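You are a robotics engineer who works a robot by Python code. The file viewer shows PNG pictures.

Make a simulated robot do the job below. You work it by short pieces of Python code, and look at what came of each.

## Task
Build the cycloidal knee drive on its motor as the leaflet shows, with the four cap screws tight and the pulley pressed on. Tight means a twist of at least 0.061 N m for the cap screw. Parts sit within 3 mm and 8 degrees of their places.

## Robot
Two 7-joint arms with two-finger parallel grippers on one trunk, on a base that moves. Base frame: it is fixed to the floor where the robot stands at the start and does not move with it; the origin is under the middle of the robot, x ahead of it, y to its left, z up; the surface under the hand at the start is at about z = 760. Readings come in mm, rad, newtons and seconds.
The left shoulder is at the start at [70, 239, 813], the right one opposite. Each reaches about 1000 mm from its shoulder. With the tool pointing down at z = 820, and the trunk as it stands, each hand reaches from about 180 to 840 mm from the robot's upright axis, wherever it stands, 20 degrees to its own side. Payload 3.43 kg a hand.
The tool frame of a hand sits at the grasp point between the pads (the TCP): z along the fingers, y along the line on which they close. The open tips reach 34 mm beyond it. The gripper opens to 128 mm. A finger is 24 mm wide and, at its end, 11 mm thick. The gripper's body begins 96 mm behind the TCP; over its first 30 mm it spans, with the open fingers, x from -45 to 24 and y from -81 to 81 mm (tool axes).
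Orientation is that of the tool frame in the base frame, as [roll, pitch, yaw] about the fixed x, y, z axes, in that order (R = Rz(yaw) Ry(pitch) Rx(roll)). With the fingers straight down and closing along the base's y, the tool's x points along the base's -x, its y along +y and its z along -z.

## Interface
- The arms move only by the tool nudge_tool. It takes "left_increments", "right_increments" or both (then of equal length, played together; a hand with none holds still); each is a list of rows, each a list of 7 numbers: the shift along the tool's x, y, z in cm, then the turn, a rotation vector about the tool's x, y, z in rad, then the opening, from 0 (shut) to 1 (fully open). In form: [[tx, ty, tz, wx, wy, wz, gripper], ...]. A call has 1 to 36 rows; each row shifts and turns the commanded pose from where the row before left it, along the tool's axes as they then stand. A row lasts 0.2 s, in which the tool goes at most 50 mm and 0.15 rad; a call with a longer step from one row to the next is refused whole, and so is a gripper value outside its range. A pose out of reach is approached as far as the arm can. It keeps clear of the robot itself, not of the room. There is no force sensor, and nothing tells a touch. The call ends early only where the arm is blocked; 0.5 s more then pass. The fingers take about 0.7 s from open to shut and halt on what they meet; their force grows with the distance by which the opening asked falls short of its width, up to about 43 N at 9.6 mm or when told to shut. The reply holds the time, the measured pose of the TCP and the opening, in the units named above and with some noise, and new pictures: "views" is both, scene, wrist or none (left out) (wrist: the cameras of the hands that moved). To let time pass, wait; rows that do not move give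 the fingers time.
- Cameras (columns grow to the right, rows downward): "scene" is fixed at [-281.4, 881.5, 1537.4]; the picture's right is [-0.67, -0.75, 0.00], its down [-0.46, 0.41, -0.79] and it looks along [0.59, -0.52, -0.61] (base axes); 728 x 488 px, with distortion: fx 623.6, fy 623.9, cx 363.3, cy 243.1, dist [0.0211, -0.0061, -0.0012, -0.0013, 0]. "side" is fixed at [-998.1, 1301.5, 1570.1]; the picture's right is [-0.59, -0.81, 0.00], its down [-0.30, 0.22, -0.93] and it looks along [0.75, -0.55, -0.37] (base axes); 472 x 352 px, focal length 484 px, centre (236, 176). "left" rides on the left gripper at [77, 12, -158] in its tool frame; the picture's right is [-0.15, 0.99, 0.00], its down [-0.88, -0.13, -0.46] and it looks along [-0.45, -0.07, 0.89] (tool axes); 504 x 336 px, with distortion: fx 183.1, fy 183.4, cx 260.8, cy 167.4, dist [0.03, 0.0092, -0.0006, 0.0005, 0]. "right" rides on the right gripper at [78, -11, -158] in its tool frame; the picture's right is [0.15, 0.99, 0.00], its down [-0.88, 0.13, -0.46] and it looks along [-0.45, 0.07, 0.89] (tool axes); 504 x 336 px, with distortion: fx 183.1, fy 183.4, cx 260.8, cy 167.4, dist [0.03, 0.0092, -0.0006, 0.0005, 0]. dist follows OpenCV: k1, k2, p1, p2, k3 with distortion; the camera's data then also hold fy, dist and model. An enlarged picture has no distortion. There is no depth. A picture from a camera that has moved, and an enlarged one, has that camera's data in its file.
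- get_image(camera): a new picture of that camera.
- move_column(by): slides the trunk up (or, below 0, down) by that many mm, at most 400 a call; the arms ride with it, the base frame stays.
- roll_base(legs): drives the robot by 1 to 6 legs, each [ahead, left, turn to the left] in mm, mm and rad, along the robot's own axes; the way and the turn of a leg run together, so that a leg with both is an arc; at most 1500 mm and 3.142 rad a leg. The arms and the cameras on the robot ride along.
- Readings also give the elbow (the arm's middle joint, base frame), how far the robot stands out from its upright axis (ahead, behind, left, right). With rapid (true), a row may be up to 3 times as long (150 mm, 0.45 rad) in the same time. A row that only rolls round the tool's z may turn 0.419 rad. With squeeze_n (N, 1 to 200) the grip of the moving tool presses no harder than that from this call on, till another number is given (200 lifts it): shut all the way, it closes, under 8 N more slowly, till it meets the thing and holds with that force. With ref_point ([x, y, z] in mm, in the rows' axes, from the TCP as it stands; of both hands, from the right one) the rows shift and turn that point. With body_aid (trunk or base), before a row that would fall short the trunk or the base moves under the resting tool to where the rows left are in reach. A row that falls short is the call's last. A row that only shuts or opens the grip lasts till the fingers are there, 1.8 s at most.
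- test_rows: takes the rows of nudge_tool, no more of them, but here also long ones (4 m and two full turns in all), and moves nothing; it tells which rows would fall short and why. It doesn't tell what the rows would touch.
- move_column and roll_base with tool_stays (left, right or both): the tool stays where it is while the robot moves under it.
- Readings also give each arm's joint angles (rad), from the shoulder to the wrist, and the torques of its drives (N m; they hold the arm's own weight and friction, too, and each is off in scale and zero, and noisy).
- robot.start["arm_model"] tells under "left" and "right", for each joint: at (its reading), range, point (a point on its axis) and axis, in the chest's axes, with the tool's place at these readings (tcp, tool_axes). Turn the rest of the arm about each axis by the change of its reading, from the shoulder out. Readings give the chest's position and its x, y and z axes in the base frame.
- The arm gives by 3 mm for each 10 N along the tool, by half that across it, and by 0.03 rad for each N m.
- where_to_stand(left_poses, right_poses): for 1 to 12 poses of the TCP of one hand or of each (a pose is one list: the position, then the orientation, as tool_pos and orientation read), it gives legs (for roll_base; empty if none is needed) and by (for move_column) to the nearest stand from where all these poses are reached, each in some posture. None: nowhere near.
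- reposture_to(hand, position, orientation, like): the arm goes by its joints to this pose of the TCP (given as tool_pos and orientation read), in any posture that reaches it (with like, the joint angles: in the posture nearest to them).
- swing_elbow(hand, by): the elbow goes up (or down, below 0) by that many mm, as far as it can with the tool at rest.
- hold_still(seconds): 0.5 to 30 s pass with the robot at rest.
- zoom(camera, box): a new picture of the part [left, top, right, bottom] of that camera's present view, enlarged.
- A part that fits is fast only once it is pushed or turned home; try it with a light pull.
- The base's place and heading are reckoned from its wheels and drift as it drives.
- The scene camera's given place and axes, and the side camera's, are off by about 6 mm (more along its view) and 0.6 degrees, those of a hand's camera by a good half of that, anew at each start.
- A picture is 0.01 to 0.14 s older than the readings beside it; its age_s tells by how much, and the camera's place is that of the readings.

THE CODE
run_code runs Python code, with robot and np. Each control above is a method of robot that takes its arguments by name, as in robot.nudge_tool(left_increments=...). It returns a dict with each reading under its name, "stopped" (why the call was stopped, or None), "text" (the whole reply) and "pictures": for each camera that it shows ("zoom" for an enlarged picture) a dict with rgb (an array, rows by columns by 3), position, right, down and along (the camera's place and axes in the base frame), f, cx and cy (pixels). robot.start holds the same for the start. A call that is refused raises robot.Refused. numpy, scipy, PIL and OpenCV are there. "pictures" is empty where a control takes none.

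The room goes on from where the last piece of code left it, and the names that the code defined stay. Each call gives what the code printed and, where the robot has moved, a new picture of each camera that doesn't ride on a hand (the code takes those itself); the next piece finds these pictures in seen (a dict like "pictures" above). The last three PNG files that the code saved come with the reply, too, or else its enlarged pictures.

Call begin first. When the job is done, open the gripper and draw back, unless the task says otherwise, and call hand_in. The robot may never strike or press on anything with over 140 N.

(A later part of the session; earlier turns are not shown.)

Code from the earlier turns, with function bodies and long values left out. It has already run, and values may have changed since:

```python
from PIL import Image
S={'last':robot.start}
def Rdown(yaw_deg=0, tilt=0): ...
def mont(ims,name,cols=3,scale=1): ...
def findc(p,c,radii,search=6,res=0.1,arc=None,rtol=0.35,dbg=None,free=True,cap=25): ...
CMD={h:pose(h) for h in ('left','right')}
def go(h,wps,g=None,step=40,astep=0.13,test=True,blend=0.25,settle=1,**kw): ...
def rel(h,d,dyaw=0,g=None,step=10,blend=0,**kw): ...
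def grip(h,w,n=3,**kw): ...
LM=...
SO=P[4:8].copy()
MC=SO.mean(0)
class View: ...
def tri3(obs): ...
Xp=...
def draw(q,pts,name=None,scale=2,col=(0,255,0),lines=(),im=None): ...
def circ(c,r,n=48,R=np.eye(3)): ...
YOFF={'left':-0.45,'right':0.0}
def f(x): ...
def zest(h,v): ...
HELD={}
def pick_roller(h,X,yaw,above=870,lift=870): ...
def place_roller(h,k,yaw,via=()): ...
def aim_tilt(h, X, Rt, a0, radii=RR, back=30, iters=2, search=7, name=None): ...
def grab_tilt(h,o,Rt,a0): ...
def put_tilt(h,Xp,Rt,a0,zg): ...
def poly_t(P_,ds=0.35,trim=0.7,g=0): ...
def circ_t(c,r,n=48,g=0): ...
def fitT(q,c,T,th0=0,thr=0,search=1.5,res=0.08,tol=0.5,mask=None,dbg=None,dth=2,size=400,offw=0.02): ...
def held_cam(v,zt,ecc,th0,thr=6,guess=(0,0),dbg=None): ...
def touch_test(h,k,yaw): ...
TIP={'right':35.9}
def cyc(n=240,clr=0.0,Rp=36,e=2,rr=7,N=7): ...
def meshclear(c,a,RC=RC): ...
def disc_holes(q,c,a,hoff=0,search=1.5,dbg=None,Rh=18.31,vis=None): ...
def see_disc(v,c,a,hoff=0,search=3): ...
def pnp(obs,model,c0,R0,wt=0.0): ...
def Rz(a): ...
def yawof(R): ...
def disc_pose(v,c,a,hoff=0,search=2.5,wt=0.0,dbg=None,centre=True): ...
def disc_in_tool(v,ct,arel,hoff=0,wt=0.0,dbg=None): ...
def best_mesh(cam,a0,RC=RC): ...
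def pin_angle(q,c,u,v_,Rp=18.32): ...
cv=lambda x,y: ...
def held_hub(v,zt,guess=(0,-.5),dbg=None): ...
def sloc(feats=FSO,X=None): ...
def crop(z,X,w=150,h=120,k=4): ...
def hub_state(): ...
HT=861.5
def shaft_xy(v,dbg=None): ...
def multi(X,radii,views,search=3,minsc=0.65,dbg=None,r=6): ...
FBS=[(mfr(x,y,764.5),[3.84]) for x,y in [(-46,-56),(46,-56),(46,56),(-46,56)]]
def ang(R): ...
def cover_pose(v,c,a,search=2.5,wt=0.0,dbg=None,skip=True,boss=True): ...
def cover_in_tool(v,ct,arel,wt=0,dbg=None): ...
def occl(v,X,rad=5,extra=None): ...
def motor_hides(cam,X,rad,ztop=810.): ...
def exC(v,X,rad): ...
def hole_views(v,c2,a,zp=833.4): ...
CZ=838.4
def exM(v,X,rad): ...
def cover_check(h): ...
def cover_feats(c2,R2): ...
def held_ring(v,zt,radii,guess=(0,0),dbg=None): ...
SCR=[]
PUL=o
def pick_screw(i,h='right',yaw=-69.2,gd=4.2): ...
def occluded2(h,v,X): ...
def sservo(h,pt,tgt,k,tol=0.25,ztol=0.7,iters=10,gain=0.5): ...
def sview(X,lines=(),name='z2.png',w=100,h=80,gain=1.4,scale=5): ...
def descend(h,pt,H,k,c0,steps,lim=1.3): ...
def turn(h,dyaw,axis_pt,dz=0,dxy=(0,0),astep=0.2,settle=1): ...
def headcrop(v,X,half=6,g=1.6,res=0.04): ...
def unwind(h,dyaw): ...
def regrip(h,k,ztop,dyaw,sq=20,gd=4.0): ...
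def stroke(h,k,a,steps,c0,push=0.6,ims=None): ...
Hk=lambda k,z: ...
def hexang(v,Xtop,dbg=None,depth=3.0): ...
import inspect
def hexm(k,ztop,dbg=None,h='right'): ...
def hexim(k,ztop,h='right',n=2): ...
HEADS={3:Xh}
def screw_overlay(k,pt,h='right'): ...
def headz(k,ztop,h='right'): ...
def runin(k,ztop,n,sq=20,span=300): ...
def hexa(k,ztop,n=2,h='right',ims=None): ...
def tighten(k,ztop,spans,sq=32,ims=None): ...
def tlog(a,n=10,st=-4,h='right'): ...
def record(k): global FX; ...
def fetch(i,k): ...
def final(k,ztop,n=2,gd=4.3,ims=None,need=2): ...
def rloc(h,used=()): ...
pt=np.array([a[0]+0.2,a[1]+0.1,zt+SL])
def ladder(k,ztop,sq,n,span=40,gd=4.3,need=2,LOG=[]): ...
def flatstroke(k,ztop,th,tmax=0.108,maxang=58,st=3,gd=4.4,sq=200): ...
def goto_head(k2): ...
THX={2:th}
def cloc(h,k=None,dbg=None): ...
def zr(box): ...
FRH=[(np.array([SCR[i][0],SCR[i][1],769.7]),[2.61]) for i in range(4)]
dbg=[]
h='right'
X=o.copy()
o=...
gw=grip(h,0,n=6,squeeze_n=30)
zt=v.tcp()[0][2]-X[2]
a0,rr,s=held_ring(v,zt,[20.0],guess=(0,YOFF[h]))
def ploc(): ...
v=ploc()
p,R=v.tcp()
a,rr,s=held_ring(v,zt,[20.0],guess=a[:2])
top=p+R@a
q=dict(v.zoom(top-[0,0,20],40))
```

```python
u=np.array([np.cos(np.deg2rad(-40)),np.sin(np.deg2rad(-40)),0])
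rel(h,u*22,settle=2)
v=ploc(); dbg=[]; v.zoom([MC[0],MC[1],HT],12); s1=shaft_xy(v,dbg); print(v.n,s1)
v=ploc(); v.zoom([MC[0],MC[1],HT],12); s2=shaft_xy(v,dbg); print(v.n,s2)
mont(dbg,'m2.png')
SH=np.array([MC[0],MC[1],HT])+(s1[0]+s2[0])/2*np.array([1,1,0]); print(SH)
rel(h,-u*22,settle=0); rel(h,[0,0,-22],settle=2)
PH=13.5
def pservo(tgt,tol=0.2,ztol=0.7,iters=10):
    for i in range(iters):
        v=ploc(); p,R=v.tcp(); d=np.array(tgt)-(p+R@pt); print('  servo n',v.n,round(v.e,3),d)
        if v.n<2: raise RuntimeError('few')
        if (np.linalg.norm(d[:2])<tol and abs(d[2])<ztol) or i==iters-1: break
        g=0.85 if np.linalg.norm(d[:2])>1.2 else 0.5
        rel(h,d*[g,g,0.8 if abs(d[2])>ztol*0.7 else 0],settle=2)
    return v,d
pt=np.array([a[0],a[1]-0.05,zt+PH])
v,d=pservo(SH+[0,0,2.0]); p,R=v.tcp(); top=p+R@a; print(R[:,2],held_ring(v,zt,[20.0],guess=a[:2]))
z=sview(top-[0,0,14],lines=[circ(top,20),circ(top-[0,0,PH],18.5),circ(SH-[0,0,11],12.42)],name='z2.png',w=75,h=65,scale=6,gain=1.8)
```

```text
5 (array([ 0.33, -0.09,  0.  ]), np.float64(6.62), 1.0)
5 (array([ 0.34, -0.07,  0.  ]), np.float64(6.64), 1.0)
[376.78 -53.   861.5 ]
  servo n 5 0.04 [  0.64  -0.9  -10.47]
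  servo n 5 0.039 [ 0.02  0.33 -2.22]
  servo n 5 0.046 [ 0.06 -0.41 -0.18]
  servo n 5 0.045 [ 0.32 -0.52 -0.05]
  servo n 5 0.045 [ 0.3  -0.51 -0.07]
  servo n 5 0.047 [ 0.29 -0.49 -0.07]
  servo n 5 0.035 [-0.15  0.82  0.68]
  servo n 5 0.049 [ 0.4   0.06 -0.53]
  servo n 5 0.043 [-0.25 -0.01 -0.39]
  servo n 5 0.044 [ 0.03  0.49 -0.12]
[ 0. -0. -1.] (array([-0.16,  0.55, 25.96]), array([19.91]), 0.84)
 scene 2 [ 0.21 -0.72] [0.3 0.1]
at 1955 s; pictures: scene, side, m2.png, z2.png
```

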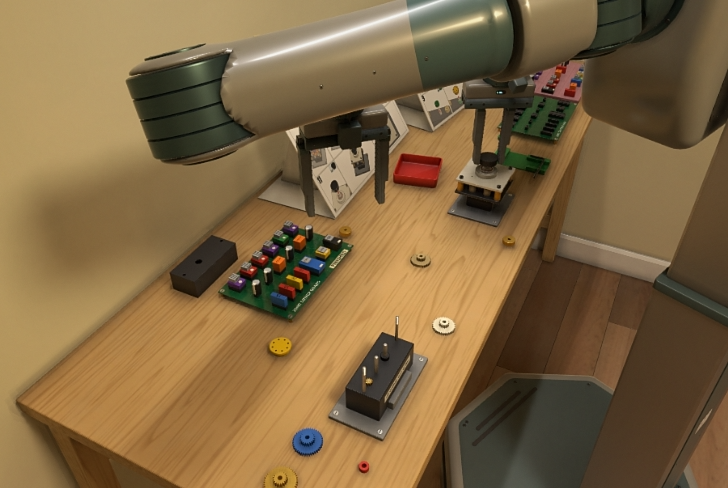

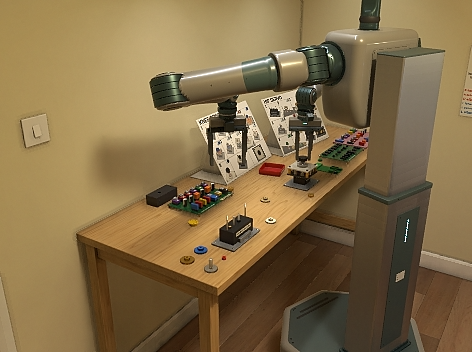

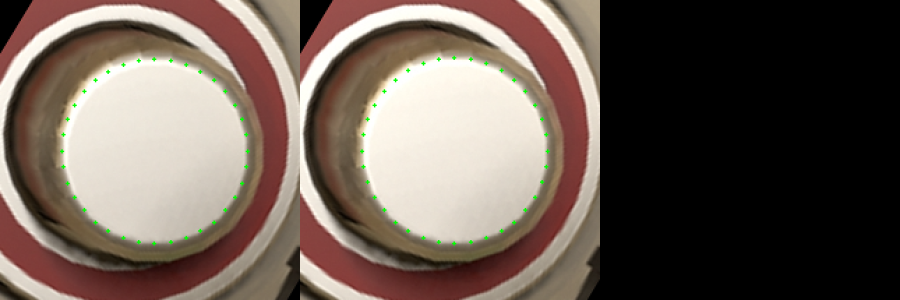

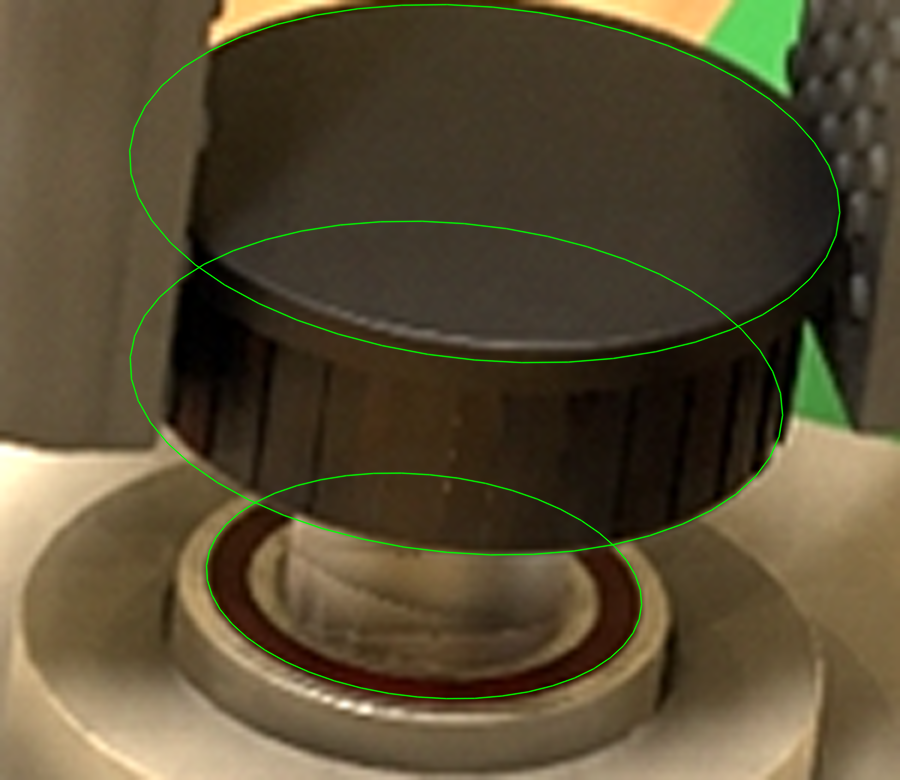

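```python
rel(h,d*[0.4,0.4,0],settle=1)
c0=CMD[h][0][2]-(p+R@pt)[2]+HT
def pdown(steps,lim=3,corr=True):
    for st in steps:
        rel(h,[0,0,-st],step=1.0,settle=2)
        v=ploc(); p,R=v.tcp(); e=p+R@pt-SH; lag=e[2]-(CMD[h][0][2]-c0)
        a_,rr,s=held_ring(v,zt,[20.0],guess=a[:2])
        print('cmd',round(CMD[h][0][2]-c0,2),'bottom',e,'lag',round(lag,2),'ring',a_[:2],rr,s,'w',S['last'][h+'_grip_width'],'j1',S['last'][h+'_joint torques'][0])
        if lag>lim: break
        if corr and np.linalg.norm(e[:2])>0.3: rel(h,[-e[0]*0.4,-e[1]*0.4,0],settle=0)
    return v,e,lag
v,e,lag=pdown([1.5,1.5,1,1,1,1,1.5,1.5,1.5,1.5,1.5],lim=3)
p,R=v.tcp(); top=p+R@a
z=sview(top-[0,0,12],lines=[circ(top,20),circ(top-[0,0,PH],18.5)],name='z2.png',w=75,h=65,scale=6,gain=1.8)
```

```text
cmd 0.62 bottom [ 1.01 -0.34  0.47] lag -0.15 ring [-0.15  0.53] [19.94] 0.84 w 38.6 j1 20.35
cmd -0.88 bottom [-0.2  -0.3  -0.45] lag 0.42 ring [-0.16  0.53] [19.93] 0.84 w 38.6 j1 20.13
cmd -1.88 bottom [ 0.11 -0.19 -1.09] lag 0.78 ring [-0.14  0.52] [19.94] 0.85 w 38.6 j1 20.15
cmd -2.88 bottom [-0.09  0.4  -1.62] lag 1.26 ring [-0.17  0.54] [19.92] 0.84 w 38.6 j1 19.87
cmd -3.88 bottom [ 0.13  0.48 -2.41] lag 1.46 ring [-0.15  0.52] [19.93] 0.84 w 38.6 j1 20.15
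cmd -4.88 bottom [-0.03  0.   -4.5 ] lag 0.37 ring [-0.16  0.53] [19.92] 0.83 w 38.6 j1 20.16
cmd -6.38 bottom [ 0.41  0.25 -5.71] lag 0.67 ring [-0.15  0.53] [19.92] 0.84 w 38.6 j1 20.12
cmd -7.88 bottom [-0.34  0.29 -7.23] lag 0.64 ring [-0.14  0.52] [19.94] 0.84 w 38.6 j1 19.91
cmd -9.38 bottom [-0.47 -0.01 -8.69] lag 0.68 ring [-0.16  0.52] [19.93] 0.85 w 38.6 j1 20.7
cmd -10.88 bottom [-0.21 -0.38 -9.71] lag 1.16 ring [-0.15  0.53] [19.93] 0.83 w 38.6 j1 20.09
cmd -12.38 bottom [ -0.3    0.35 -11.06] lag 1.32 ring [-0.15  0.52] [19.93] 0.84 w 38.6 j1 19.99
 scene 2 [ 0.18 -0.69] [0.29 0.12]
at 1968 s; pictures: scene, side, z2.png
```

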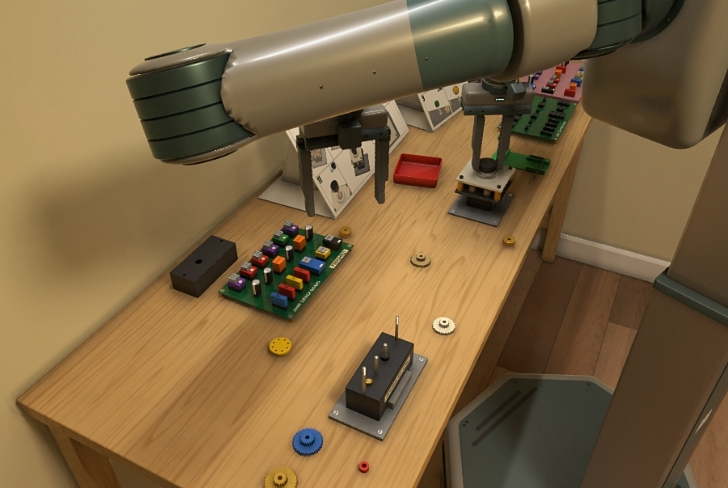

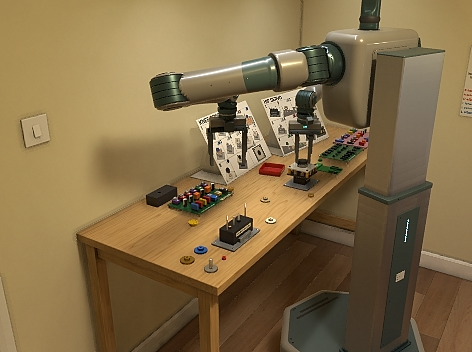

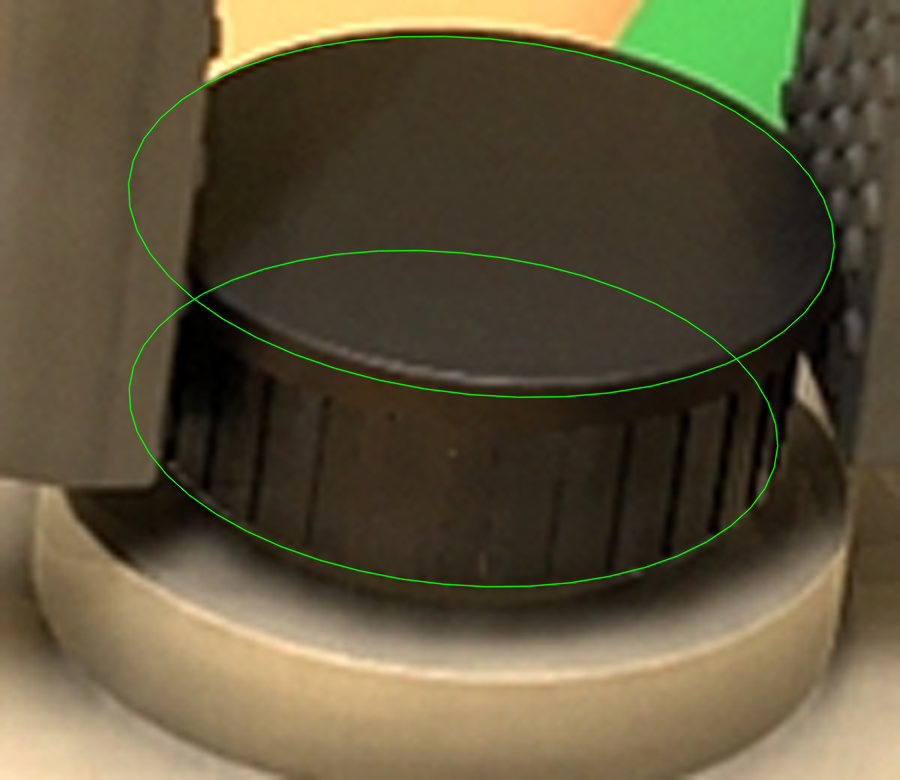

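```python
v,e,lag=pdown([1,1,1,1,1,1,1.5,1.5],lim=8,corr=False)
p,R=v.tcp(); top=p+R@a
z=sview(top-[0,0,12],lines=[circ(top,20),circ(top-[0,0,PH],18.5)],name='z2.png',w=75,h=65,scale=6,gain=1.8)
```

```text
cmd -13.38 bottom [ -0.09   0.08 -10.88] lag 2.5 ring [-0.15  0.51] [19.93] 0.85 w 38.6 j1 19.59
cmd -14.38 bottom [ -0.08   0.06 -10.86] lag 3.52 ring [-0.15  0.51] [19.93] 0.84 w 38.6 j1 18.52
cmd -15.38 bottom [ -0.09   0.08 -10.81] lag 4.56 ring [-0.17  0.54] [19.91] 0.83 w 38.6 j1 18.7
cmd -16.38 bottom [ -0.09   0.09 -10.83] lag 5.54 ring [-0.16  0.51] [19.92] 0.84 w 38.6 j1 17.09
cmd -17.38 bottom [ -0.08   0.1  -10.82] lag 6.55 ring [-0.15  0.49] [19.95] 0.84 w 38.6 j1 16.42
cmd -18.38 bottom [ -0.08   0.12 -10.84] lag 7.54 ring [-0.16  0.51] [19.94] 0.83 w 38.6 j1 15.66
cmd -19.88 bottom [ -0.07   0.12 -10.83] lag 9.04 ring [-0.17  0.53] [19.92] 0.83 w 38.6 j1 15.73
 scene 2 [ 0.21 -0.76] [0.31 0.07]
at 1973 s; pictures: scene, side, z2.png
```

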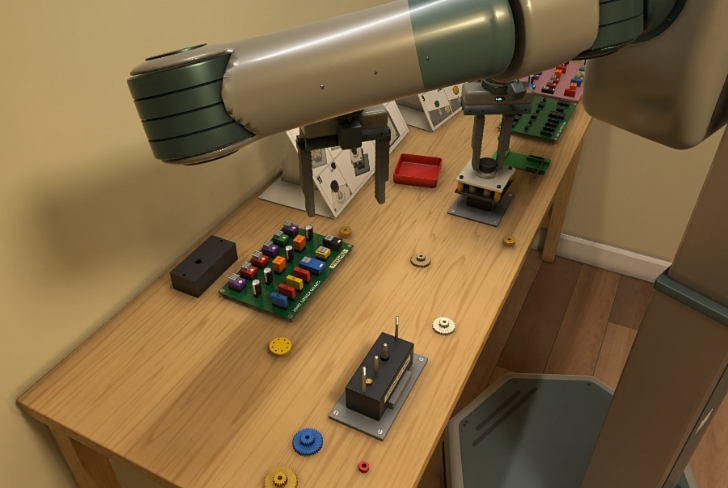

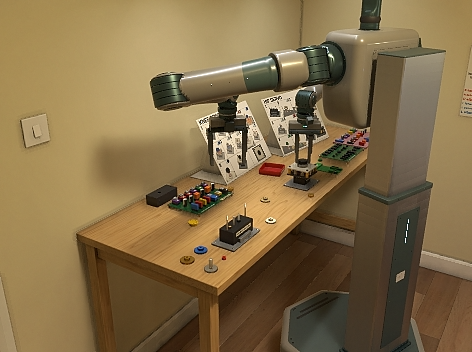

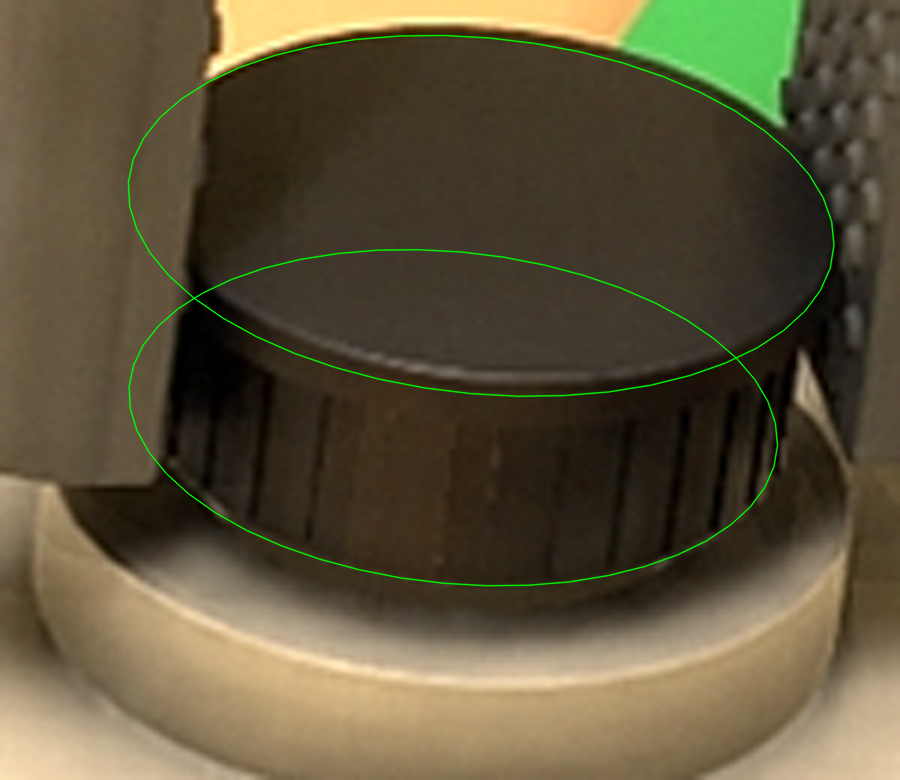

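```python
rel(h,[0,0,7.5],step=2,settle=1)
v,e,lag=pdown([-0.01,-1,-1,-1,-1],lim=8,corr=False)
```

```text
cmd -12.37 bottom [  0.14   0.21 -10.77] lag 1.6 ring [-0.14  0.47] [19.95] 0.84 w 38.6 j1 20.1
cmd -11.37 bottom [  0.43   0.2  -10.74] lag 0.63 ring [-0.17  0.53] [19.92] 0.84 w 38.6 j1 21.16
cmd -10.37 bottom [ 0.62  0.34 -9.48] lag 0.89 ring [-0.16  0.52] [19.93] 0.83 w 38.6 j1 21.22
cmd -9.37 bottom [ 0.53 -0.02 -9.2 ] lag 0.16 ring [-0.16  0.54] [19.92] 0.84 w 38.6 j1 21.07
cmd -8.37 bottom [ 0.43 -0.19 -9.2 ] lag -0.84 ring [-0.16  0.54] [19.92] 0.86 w 38.6 j1 21.98
at 1978 s; pictures: scene, side, 7324_zoom.png, 7325_zoom.png, 7326_zoom.png
```

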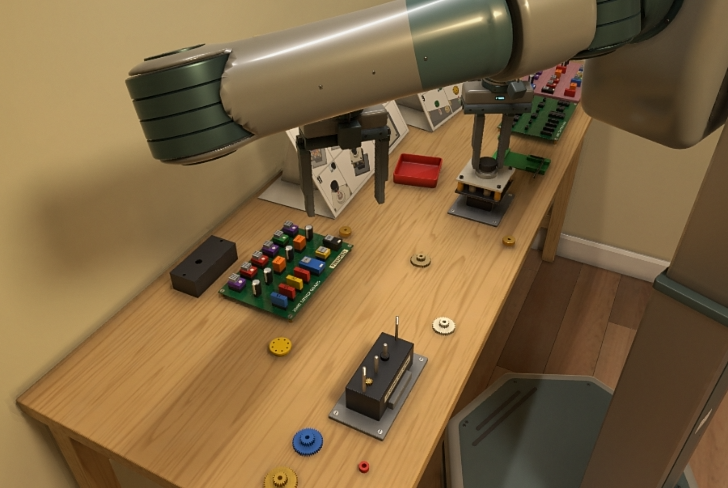

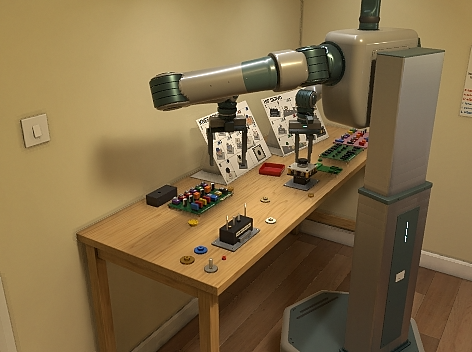

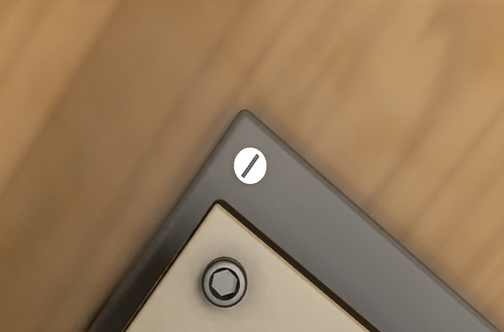

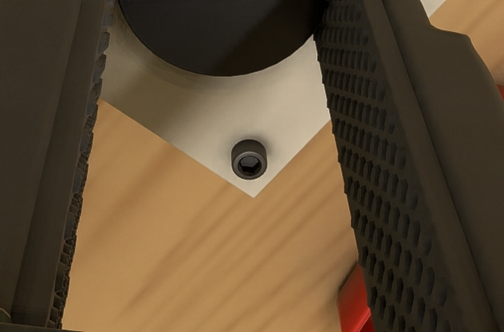

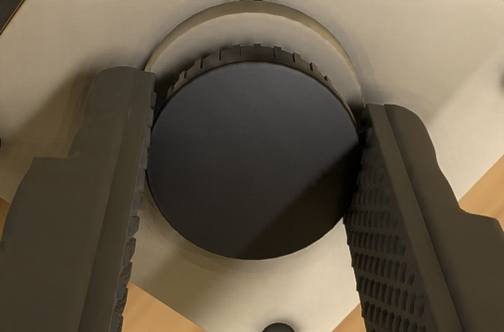

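```python
v,e,lag=pdown([-1,-1],lim=8,corr=False)
p,R=v.tcp(); top=p+R@a
z=sview(top-[0,0,25],name='z2.png',w=130,h=110,scale=3.6 if False else 4,gain=1.8)
```

```text
cmd -7.37 bottom [ 0.48 -0.2  -5.35] lag 2.01 ring [-0.15  0.49] [19.95] 0.84 w 38.6 j1 20.11
cmd -6.37 bottom [ 0.28 -0.09 -5.46] lag 0.91 ring [-0.15  0.52] [19.94] 0.84 w 38.6 j1 21.04
 scene 2 [ 0.22 -0.74] [0.33 0.08]
at 1980 s; pictures: scene, side, z2.png
```

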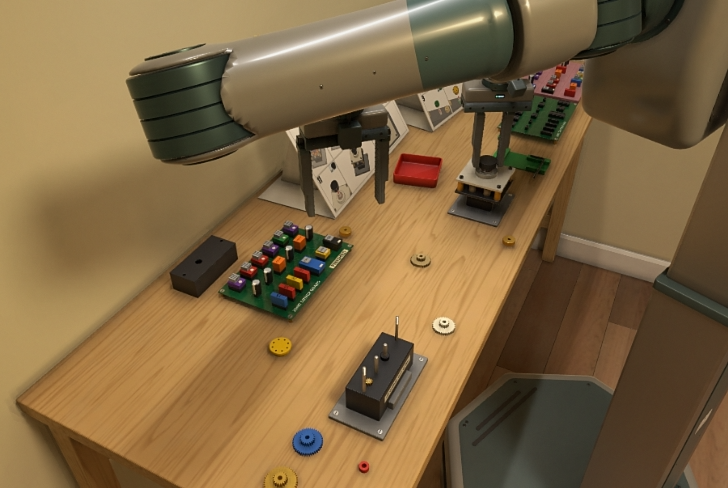

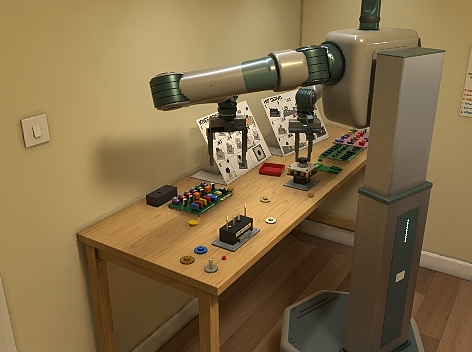

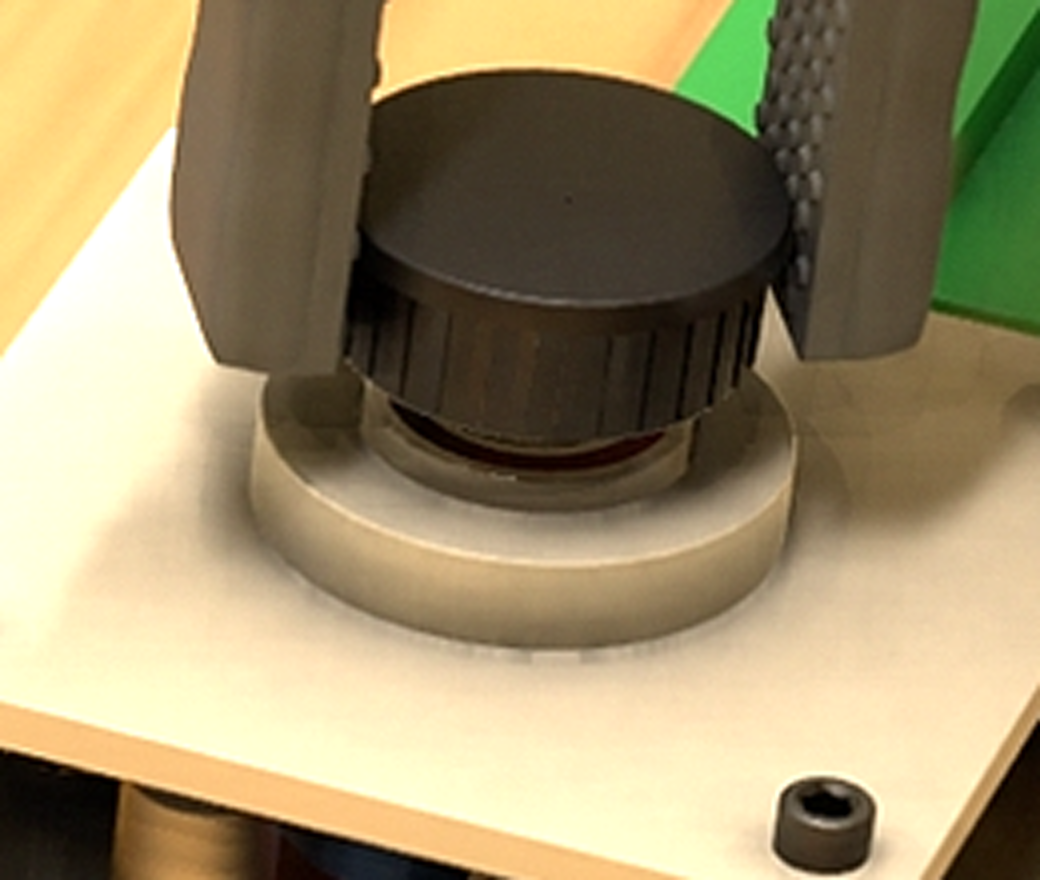

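```python
grip(h,0,n=2,squeeze_n=200)
v,e,lag=pdown([1.5,1,1,0.7,0.7,0.7,0.7,0.7,1,1,2,2,2,2,2],lim=14,corr=False)
p,R=v.tcp(); top=p+R@a
z=sview(top-[0,0,25],name='z2.png',w=130,h=110,scale=4,gain=1.8)
```

```text
cmd -7.87 bottom [ 0.6   0.73 -6.17] lag 1.7 ring [-0.14  0.48] [19.95] 0.83 w 38.5 j1 20.08
cmd -8.87 bottom [ 0.33  0.15 -7.07] lag 1.8 ring [-0.15  0.47] [19.95] 0.84 w 38.5 j1 20.18
cmd -9.87 bottom [ 0.53  0.19 -7.85] lag 2.02 ring [-0.14  0.47] [19.96] 0.84 w 38.5 j1 20.16
cmd -10.57 bottom [ 0.79  0.36 -8.57] lag 2.0 ring [-0.17  0.52] [19.92] 0.83 w 38.5 j1 20.17
cmd -11.27 bottom [ 0.39 -0.13 -9.32] lag 1.95 ring [-0.14  0.49] [19.95] 0.84 w 38.5 j1 20.17
cmd -11.97 bottom [ 0.58 -0.11 -9.98] lag 1.99 ring [-0.15  0.47] [19.95] 0.84 w 38.5 j1 20.25
cmd -12.67 bottom [ -0.32  -0.05 -10.77] lag 1.89 ring [-0.15  0.49] [19.95] 0.82 w 38.5 j1 20.06
cmd -13.37 bottom [ -0.15   0.07 -11.58] lag 1.79 ring [-0.14  0.48] [19.95] 0.84 w 38.5 j1 20.15
cmd -14.37 bottom [ -0.05   0.01 -10.85] lag 3.52 ring [-0.14  0.48] [19.95] 0.83 w 38.5 j1 19.26
cmd -15.37 bottom [ -0.06   0.03 -10.82] lag 4.54 ring [-0.14  0.47] [19.96] 0.84 w 38.5 j1 18.65
cmd -17.37 bottom [ -0.05   0.04 -10.85] lag 6.52 ring [-0.15  0.47] [19.95] 0.83 w 38.5 j1 16.25
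cmd -19.37 bottom [ -0.04   0.05 -10.85] lag 8.52 ring [-0.14  0.47] [19.96] 0.85 w 38.5 j1 15.76
cmd -21.37 bottom [ -0.04   0.07 -10.86] lag 10.51 ring [-0.15  0.49] [19.95] 0.84 w 38.5 j1 13.28
cmd -23.37 bottom [ -0.03   0.1  -10.85] lag 12.51 ring [-0.16  0.47] [19.95] 0.84 w 38.5 j1 12.83
cmd -25.37 bottom [  0.01   0.11 -10.89] lag 14.48 ring [-0.16  0.47] [19.94] 0.84 w 38.5 j1 12.23
 scene 2 [ 0.22 -0.73] [0.31 0.1 ]
at 1992 s; pictures: scene, side, z2.png
```

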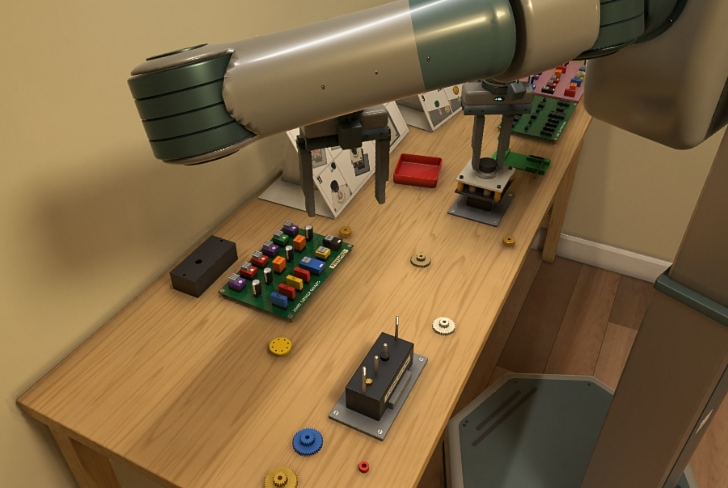

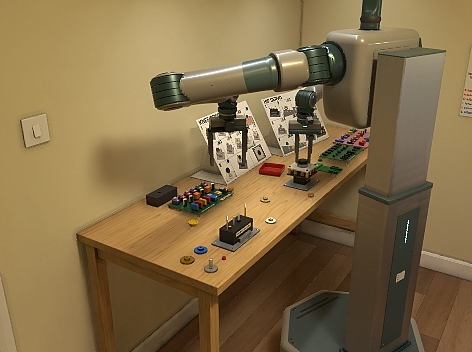

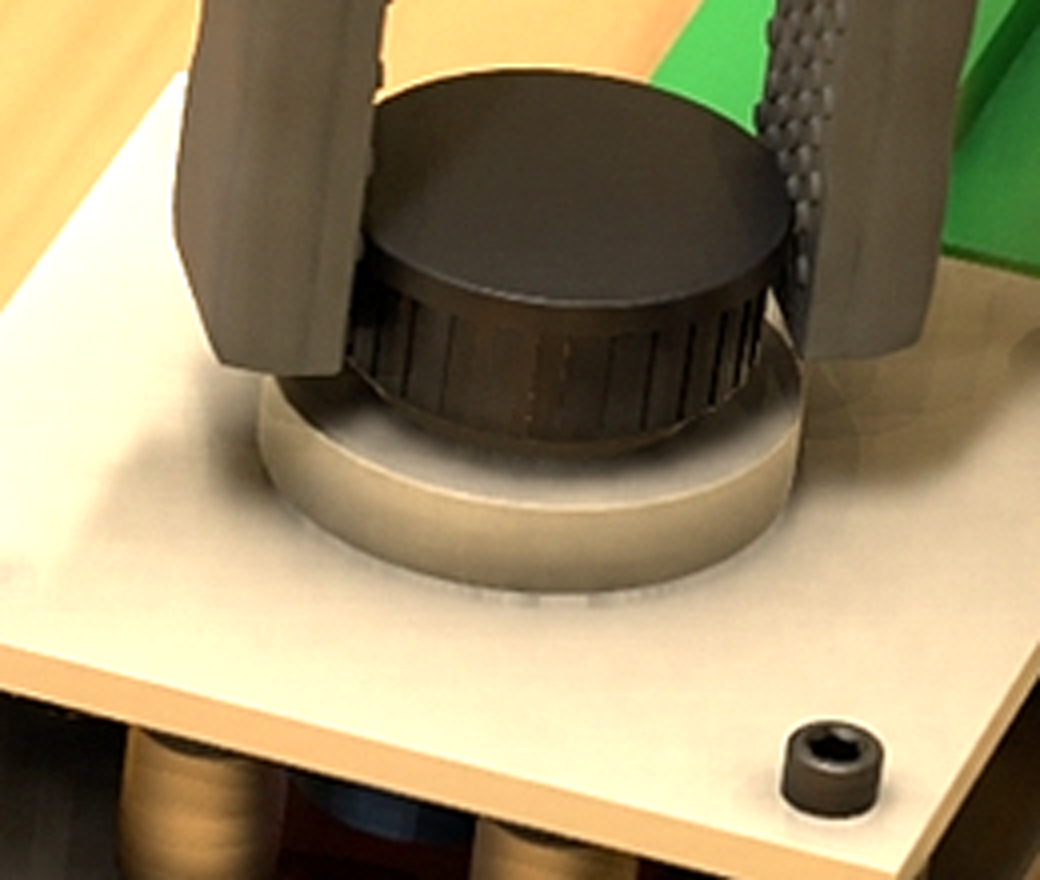

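```python
rel(h,[0,0,11.8],step=2.5,settle=2)
v,e,lag=pdown([0.01],corr=False)
grip(h,60,n=4); rel(h,[0,0,25],step=8,settle=2)
def pul_measure(yaws=(0,-80,-80)):
    views=[]; X=np.array([SH[0],SH[1],864.2])
    for dy in yaws:
        if dy: unwind(h,dy); rel(h,[0,0,0],settle=2)
        v=ploc(); v.zoom(X,24); views.append(v); print(v.n,round(v.e,3),round(yawof(v.tcp()[1])))
    dbg=[]; Xp=multi(X,[19.95],views,minsc=0.5,dbg=dbg,r=22); print('pulley',Xp-SH); return Xp,dbg
grip(h,90,n=3)
Xp,dbg=pul_measure(); mont(dbg,'m.png')
z=sview(Xp-[0,0,12],lines=[circ(Xp,20),circ(Xp-[0,0,13.5],18.5)],name='z2.png',w=75,h=65,scale=6,gain=1.8)
```

```text
cmd -13.58 bottom [  0.34  -0.36 -10.82] lag 2.75 ring [-0.18  0.54] [19.91] 0.83 w 38.5 j1 19.01
7 0.037 -40
4 0.02 -120
6 0.028 160
few 0
pulley [0.  0.  2.7]
Traceback (most recent call last):
  File "code165", line 11, in <module>
    Xp,dbg=pul_measure(); mont(dbg,'m.png')
                          ~~~~^^^^^^^^^^^^^
  File "code12", line 4, in mont
    w=max(i.width for i in ims); h=max(i.height for i in ims)
ValueError: max() iterable argument is empty
at 2003 s; pictures: scene, side, 7468_zoom.png, 7469_zoom.png, 7470_zoom.png
```

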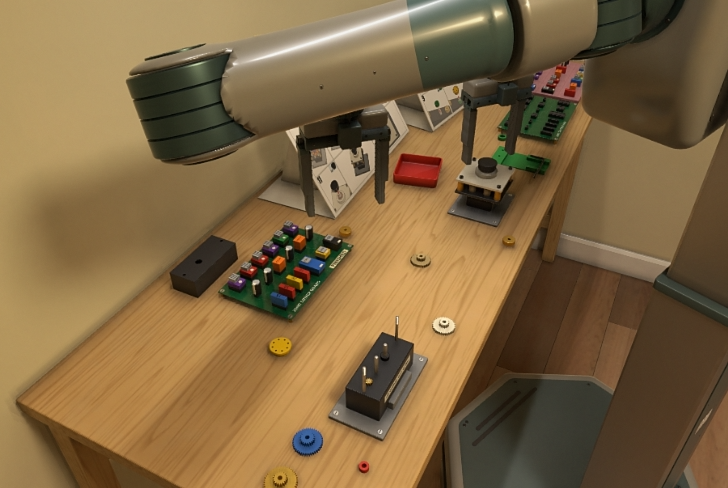

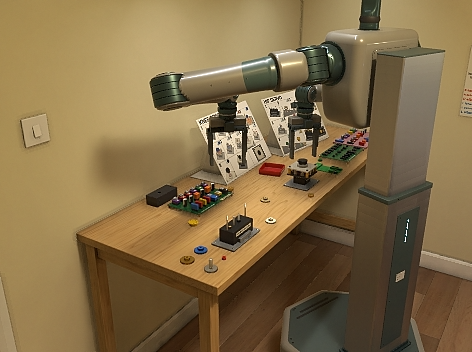

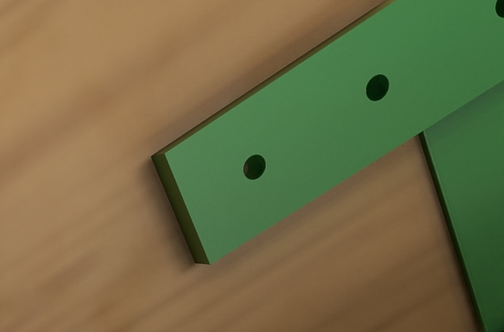

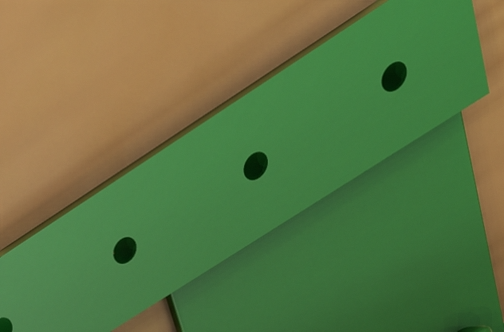

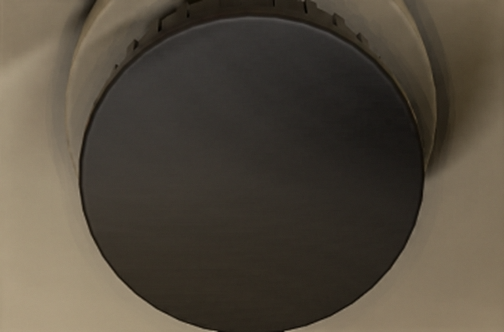

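```python
def pul_measure(yaws=(0,80,80)):
    obs=[]; X=np.array([SH[0],SH[1],864.2]); dbg=[]
    for dy in yaws:
        if dy: unwind(h,dy); rel(h,[0,0,0],settle=2)
        v=ploc(); q=v.zoom(X,33); o,rr,s=findc(q,X,[19.95],search=2.5,rtol=0.5,dbg=dbg); obs.append((q,o)); print(v.n,round(v.e,3),round(yawof(v.tcp()[1])),o-X,rr,round(s,2))
    Xp,e=tri3(obs); print('pulley',Xp,Xp-SH,e); return Xp,dbg
Xp,dbg=pul_measure(); mont(dbg,'m.png')
z=sview(Xp-[0,0,12],lines=[circ(Xp,20),circ(Xp-[0,0,13.5],18.5)],name='z2.png',w=75,h=65,scale=6,gain=1.8)
```

```text
6 0.028 160 [-1.65  0.51  0.  ] [19.97] 0.95
4 0.028 -120 [-0.97 -0.68  0.  ] [19.93] 0.94
7 0.038 -40 [ 0.36 -0.2   0.  ] [19.98] 0.94
pulley [376.19 -52.66 866.9 ] [-0.59  0.34  5.4 ] [0.03 0.04 0.03]
 scene 2 [ 0.17 -0.71] [0.28 0.09]
at 2008 s; pictures: scene, side, m.png, z2.png
```

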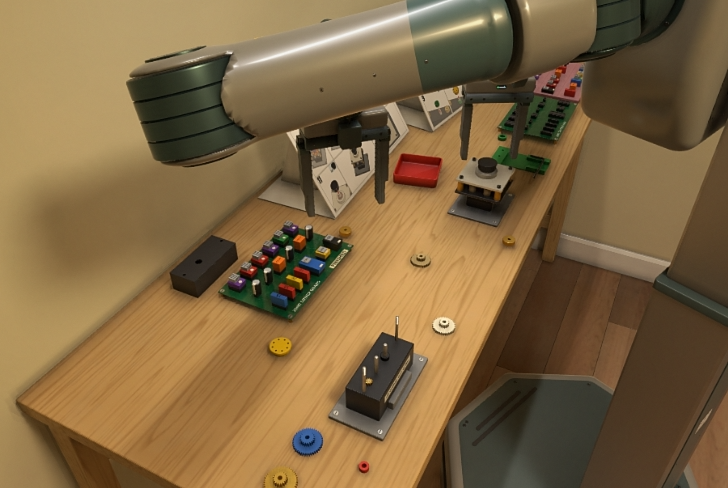

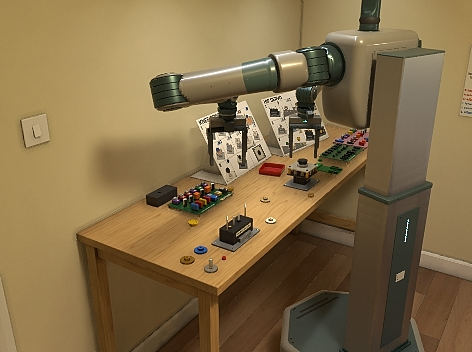

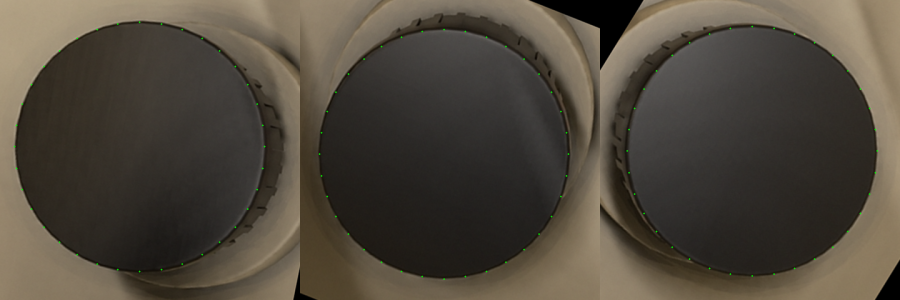

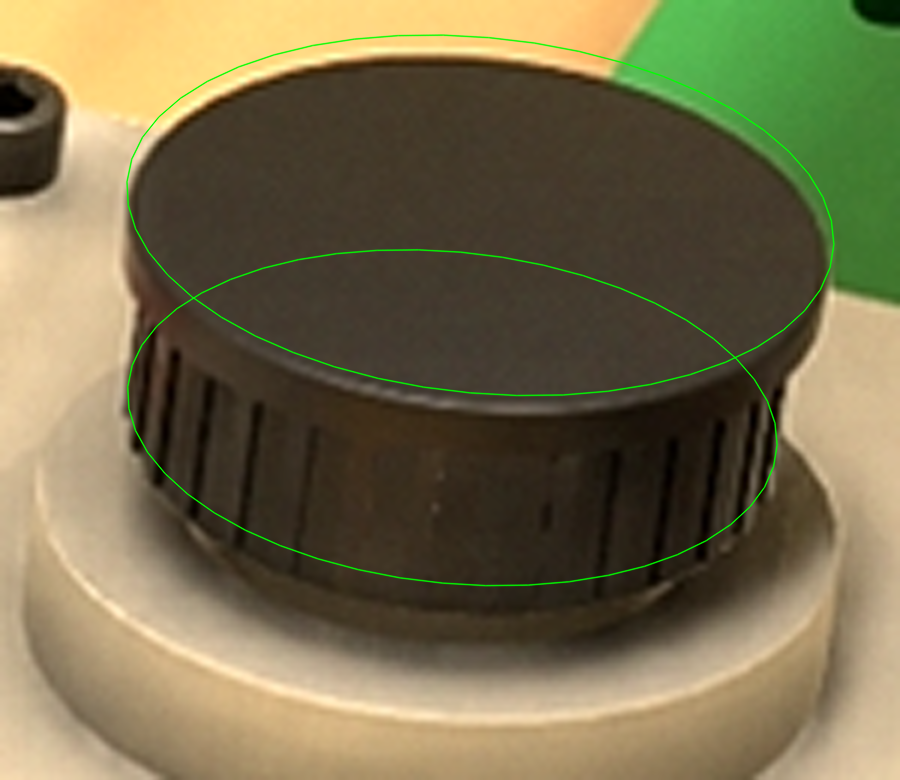

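```python
grip(h,0,n=5)
ptf=np.array([0,YOFF[h],TIP[h]])
for i in range(4):
    v=ploc(); p,R=v.tcp(); d=np.array([MC[0],MC[1],869.0])-(p+R@ptf); print(v.n,d)
    if i and np.linalg.norm(d[:2])<0.7 and abs(d[2])<0.8: break
    rel(h,d*(1 if i==0 else 0.6),step=4,settle=2)
v=ploc(); p,R=v.tcp(); cf=CMD[h][0][2]-(p+R@ptf)[2]
for st in [1.5,1,1,1,1,1,2,3,3,3,3,2]:
    rel(h,[0,0,-st],step=1.0,settle=2)
    v=ploc(); p,R=v.tcp(); tp=p+R@ptf; lag=tp[2]-(CMD[h][0][2]-cf)
    print('tip',tp-[MC[0],MC[1],0],'lag',round(lag,2),'N~',round(lag/0.3),v.n,'j1',S['last'][h+'_joint torques'][0])
    if lag>16.5: break
rel(h,[0,0,lag-2],step=3,settle=0); rel(h,[0,0,28],step=5,settle=2)
z=sview(Xp-[0,0,12],lines=[circ(Xp,20),circ(Xp-[0,0,13.5],18.5)],name='z2.png',w=75,h=65,scale=6,gain=1.8)
```

```text
7 [-0.58  0.64 -8.55]
7 [-0.39 -0.19 -0.05]
tip [  0.1    0.62 866.87] lag -0.68 N~ -2 7 j1 20.4
tip [  0.25   0.53 866.45] lag -0.1 N~ 0 7 j1 20.92
tip [  0.25   0.55 866.43] lag 0.88 N~ 3 7 j1 20.93
tip [  0.27   0.55 866.38] lag 1.83 N~ 6 7 j1 20.29
tip [  0.26   0.55 866.33] lag 2.78 N~ 9 7 j1 18.64
tip [  0.23   0.55 866.32] lag 3.77 N~ 13 7 j1 18.11
tip [  0.26   0.57 866.26] lag 5.71 N~ 19 7 j1 17.25
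tip [  0.27   0.6  866.16] lag 8.61 N~ 29 7 j1 14.99
tip [  0.28   0.61 866.1 ] lag 11.55 N~ 39 7 j1 12.94
tip [  0.29   0.64 866.03] lag 14.48 N~ 48 7 j1 10.06
tip [  0.28   0.68 865.98] lag 17.44 N~ 58 7 j1 6.54
 scene 2 [ 0.2 -0.7] [0.3  0.12]
at 2024 s; pictures: scene, side, z2.png
```

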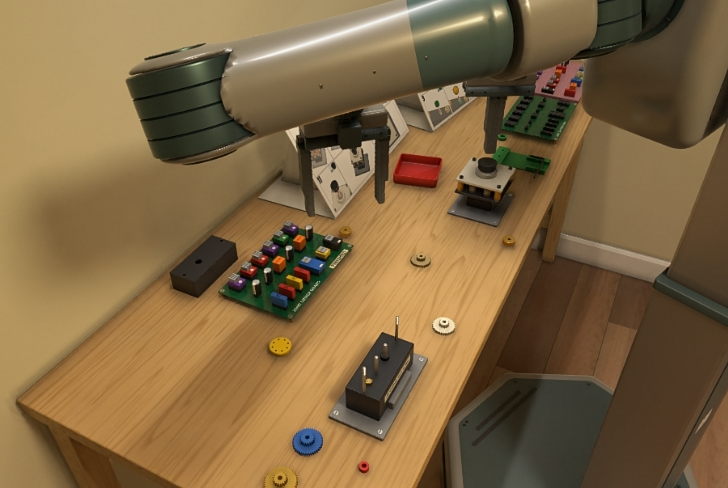

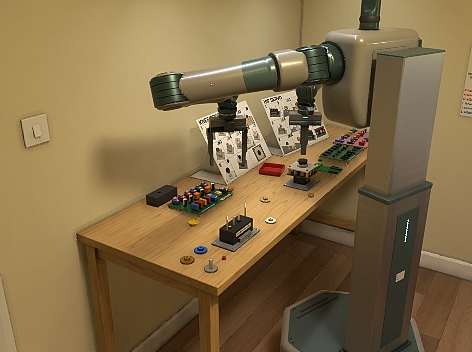

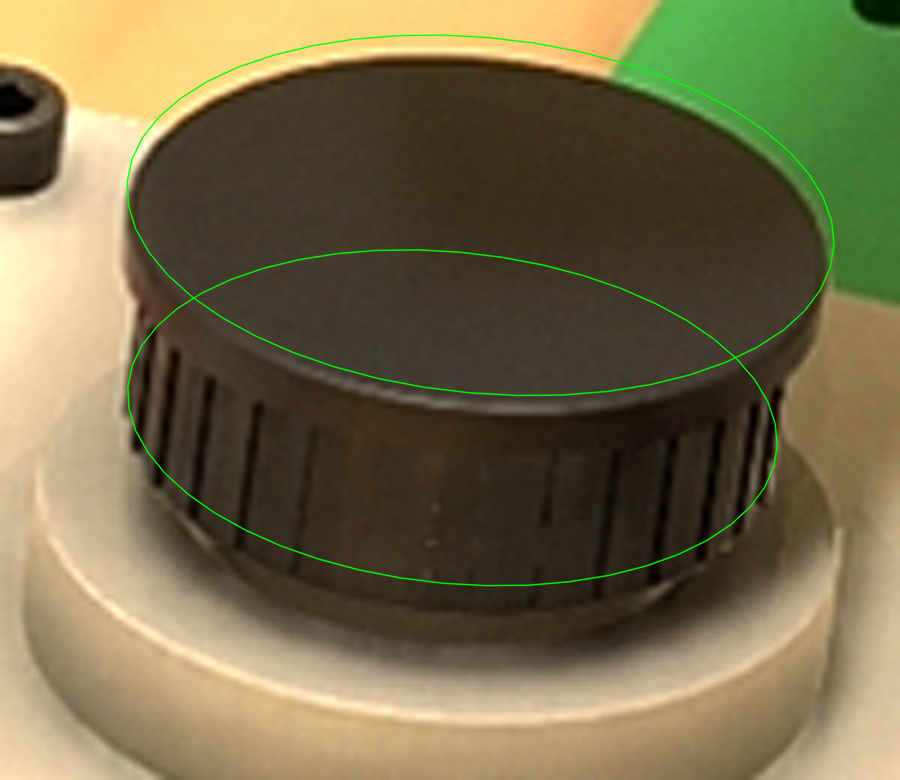

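```python
grip(h,100,n=3)
p,R=CMD[h]; print(p,yawof(R))
unwind(h,-20)
ims=[]
for k in range(4):
    go(h,[([SO[k][0],SO[k][1],925],Rdown(-60))],step=20,settle=3)
    v=ploc(); X=Hk(k,CZ+5.15); v.zoom(X,6); r=hexang(v,X); ims.append(headcrop(v,X)); print(k,v.n,r,'was',round(float(THX[k]),1))
mont(ims,'m.png',cols=4)
go(h,[([MC[0]+40,MC[1]-70,960],Rdown(-60))],step=20,settle=3)
v=ploc(); Image.fromarray(v.zoom([MC[0],MC[1],835],75)['rgb']).resize((1008,672)).save('m2.png')
z=sview(np.array([MC[0],MC[1],825]),name='z2.png',w=190,h=170,scale=3,gain=1.5)
```

```text
[376.9  -53.12 927.04] -39.949298232295746
0 6 (np.float64(7.8), array([ 0.41, -0.36]), 1.0) was 5.8
1 5 (np.float64(15.3), array([ 0.35, -0.34]), 1.0) was 14.7
2 5 (np.float64(12.8), array([ 0.12, -0.08]), 0.97) was 13.4
3 8 (np.float64(50.0), array([ 0.13, -0.15]), 1.0) was 48.8
 scene 2 [ 0.19 -0.73] [0.31 0.06]
at 2034 s; pictures: scene, side, m.png, m2.png, z2.png
```

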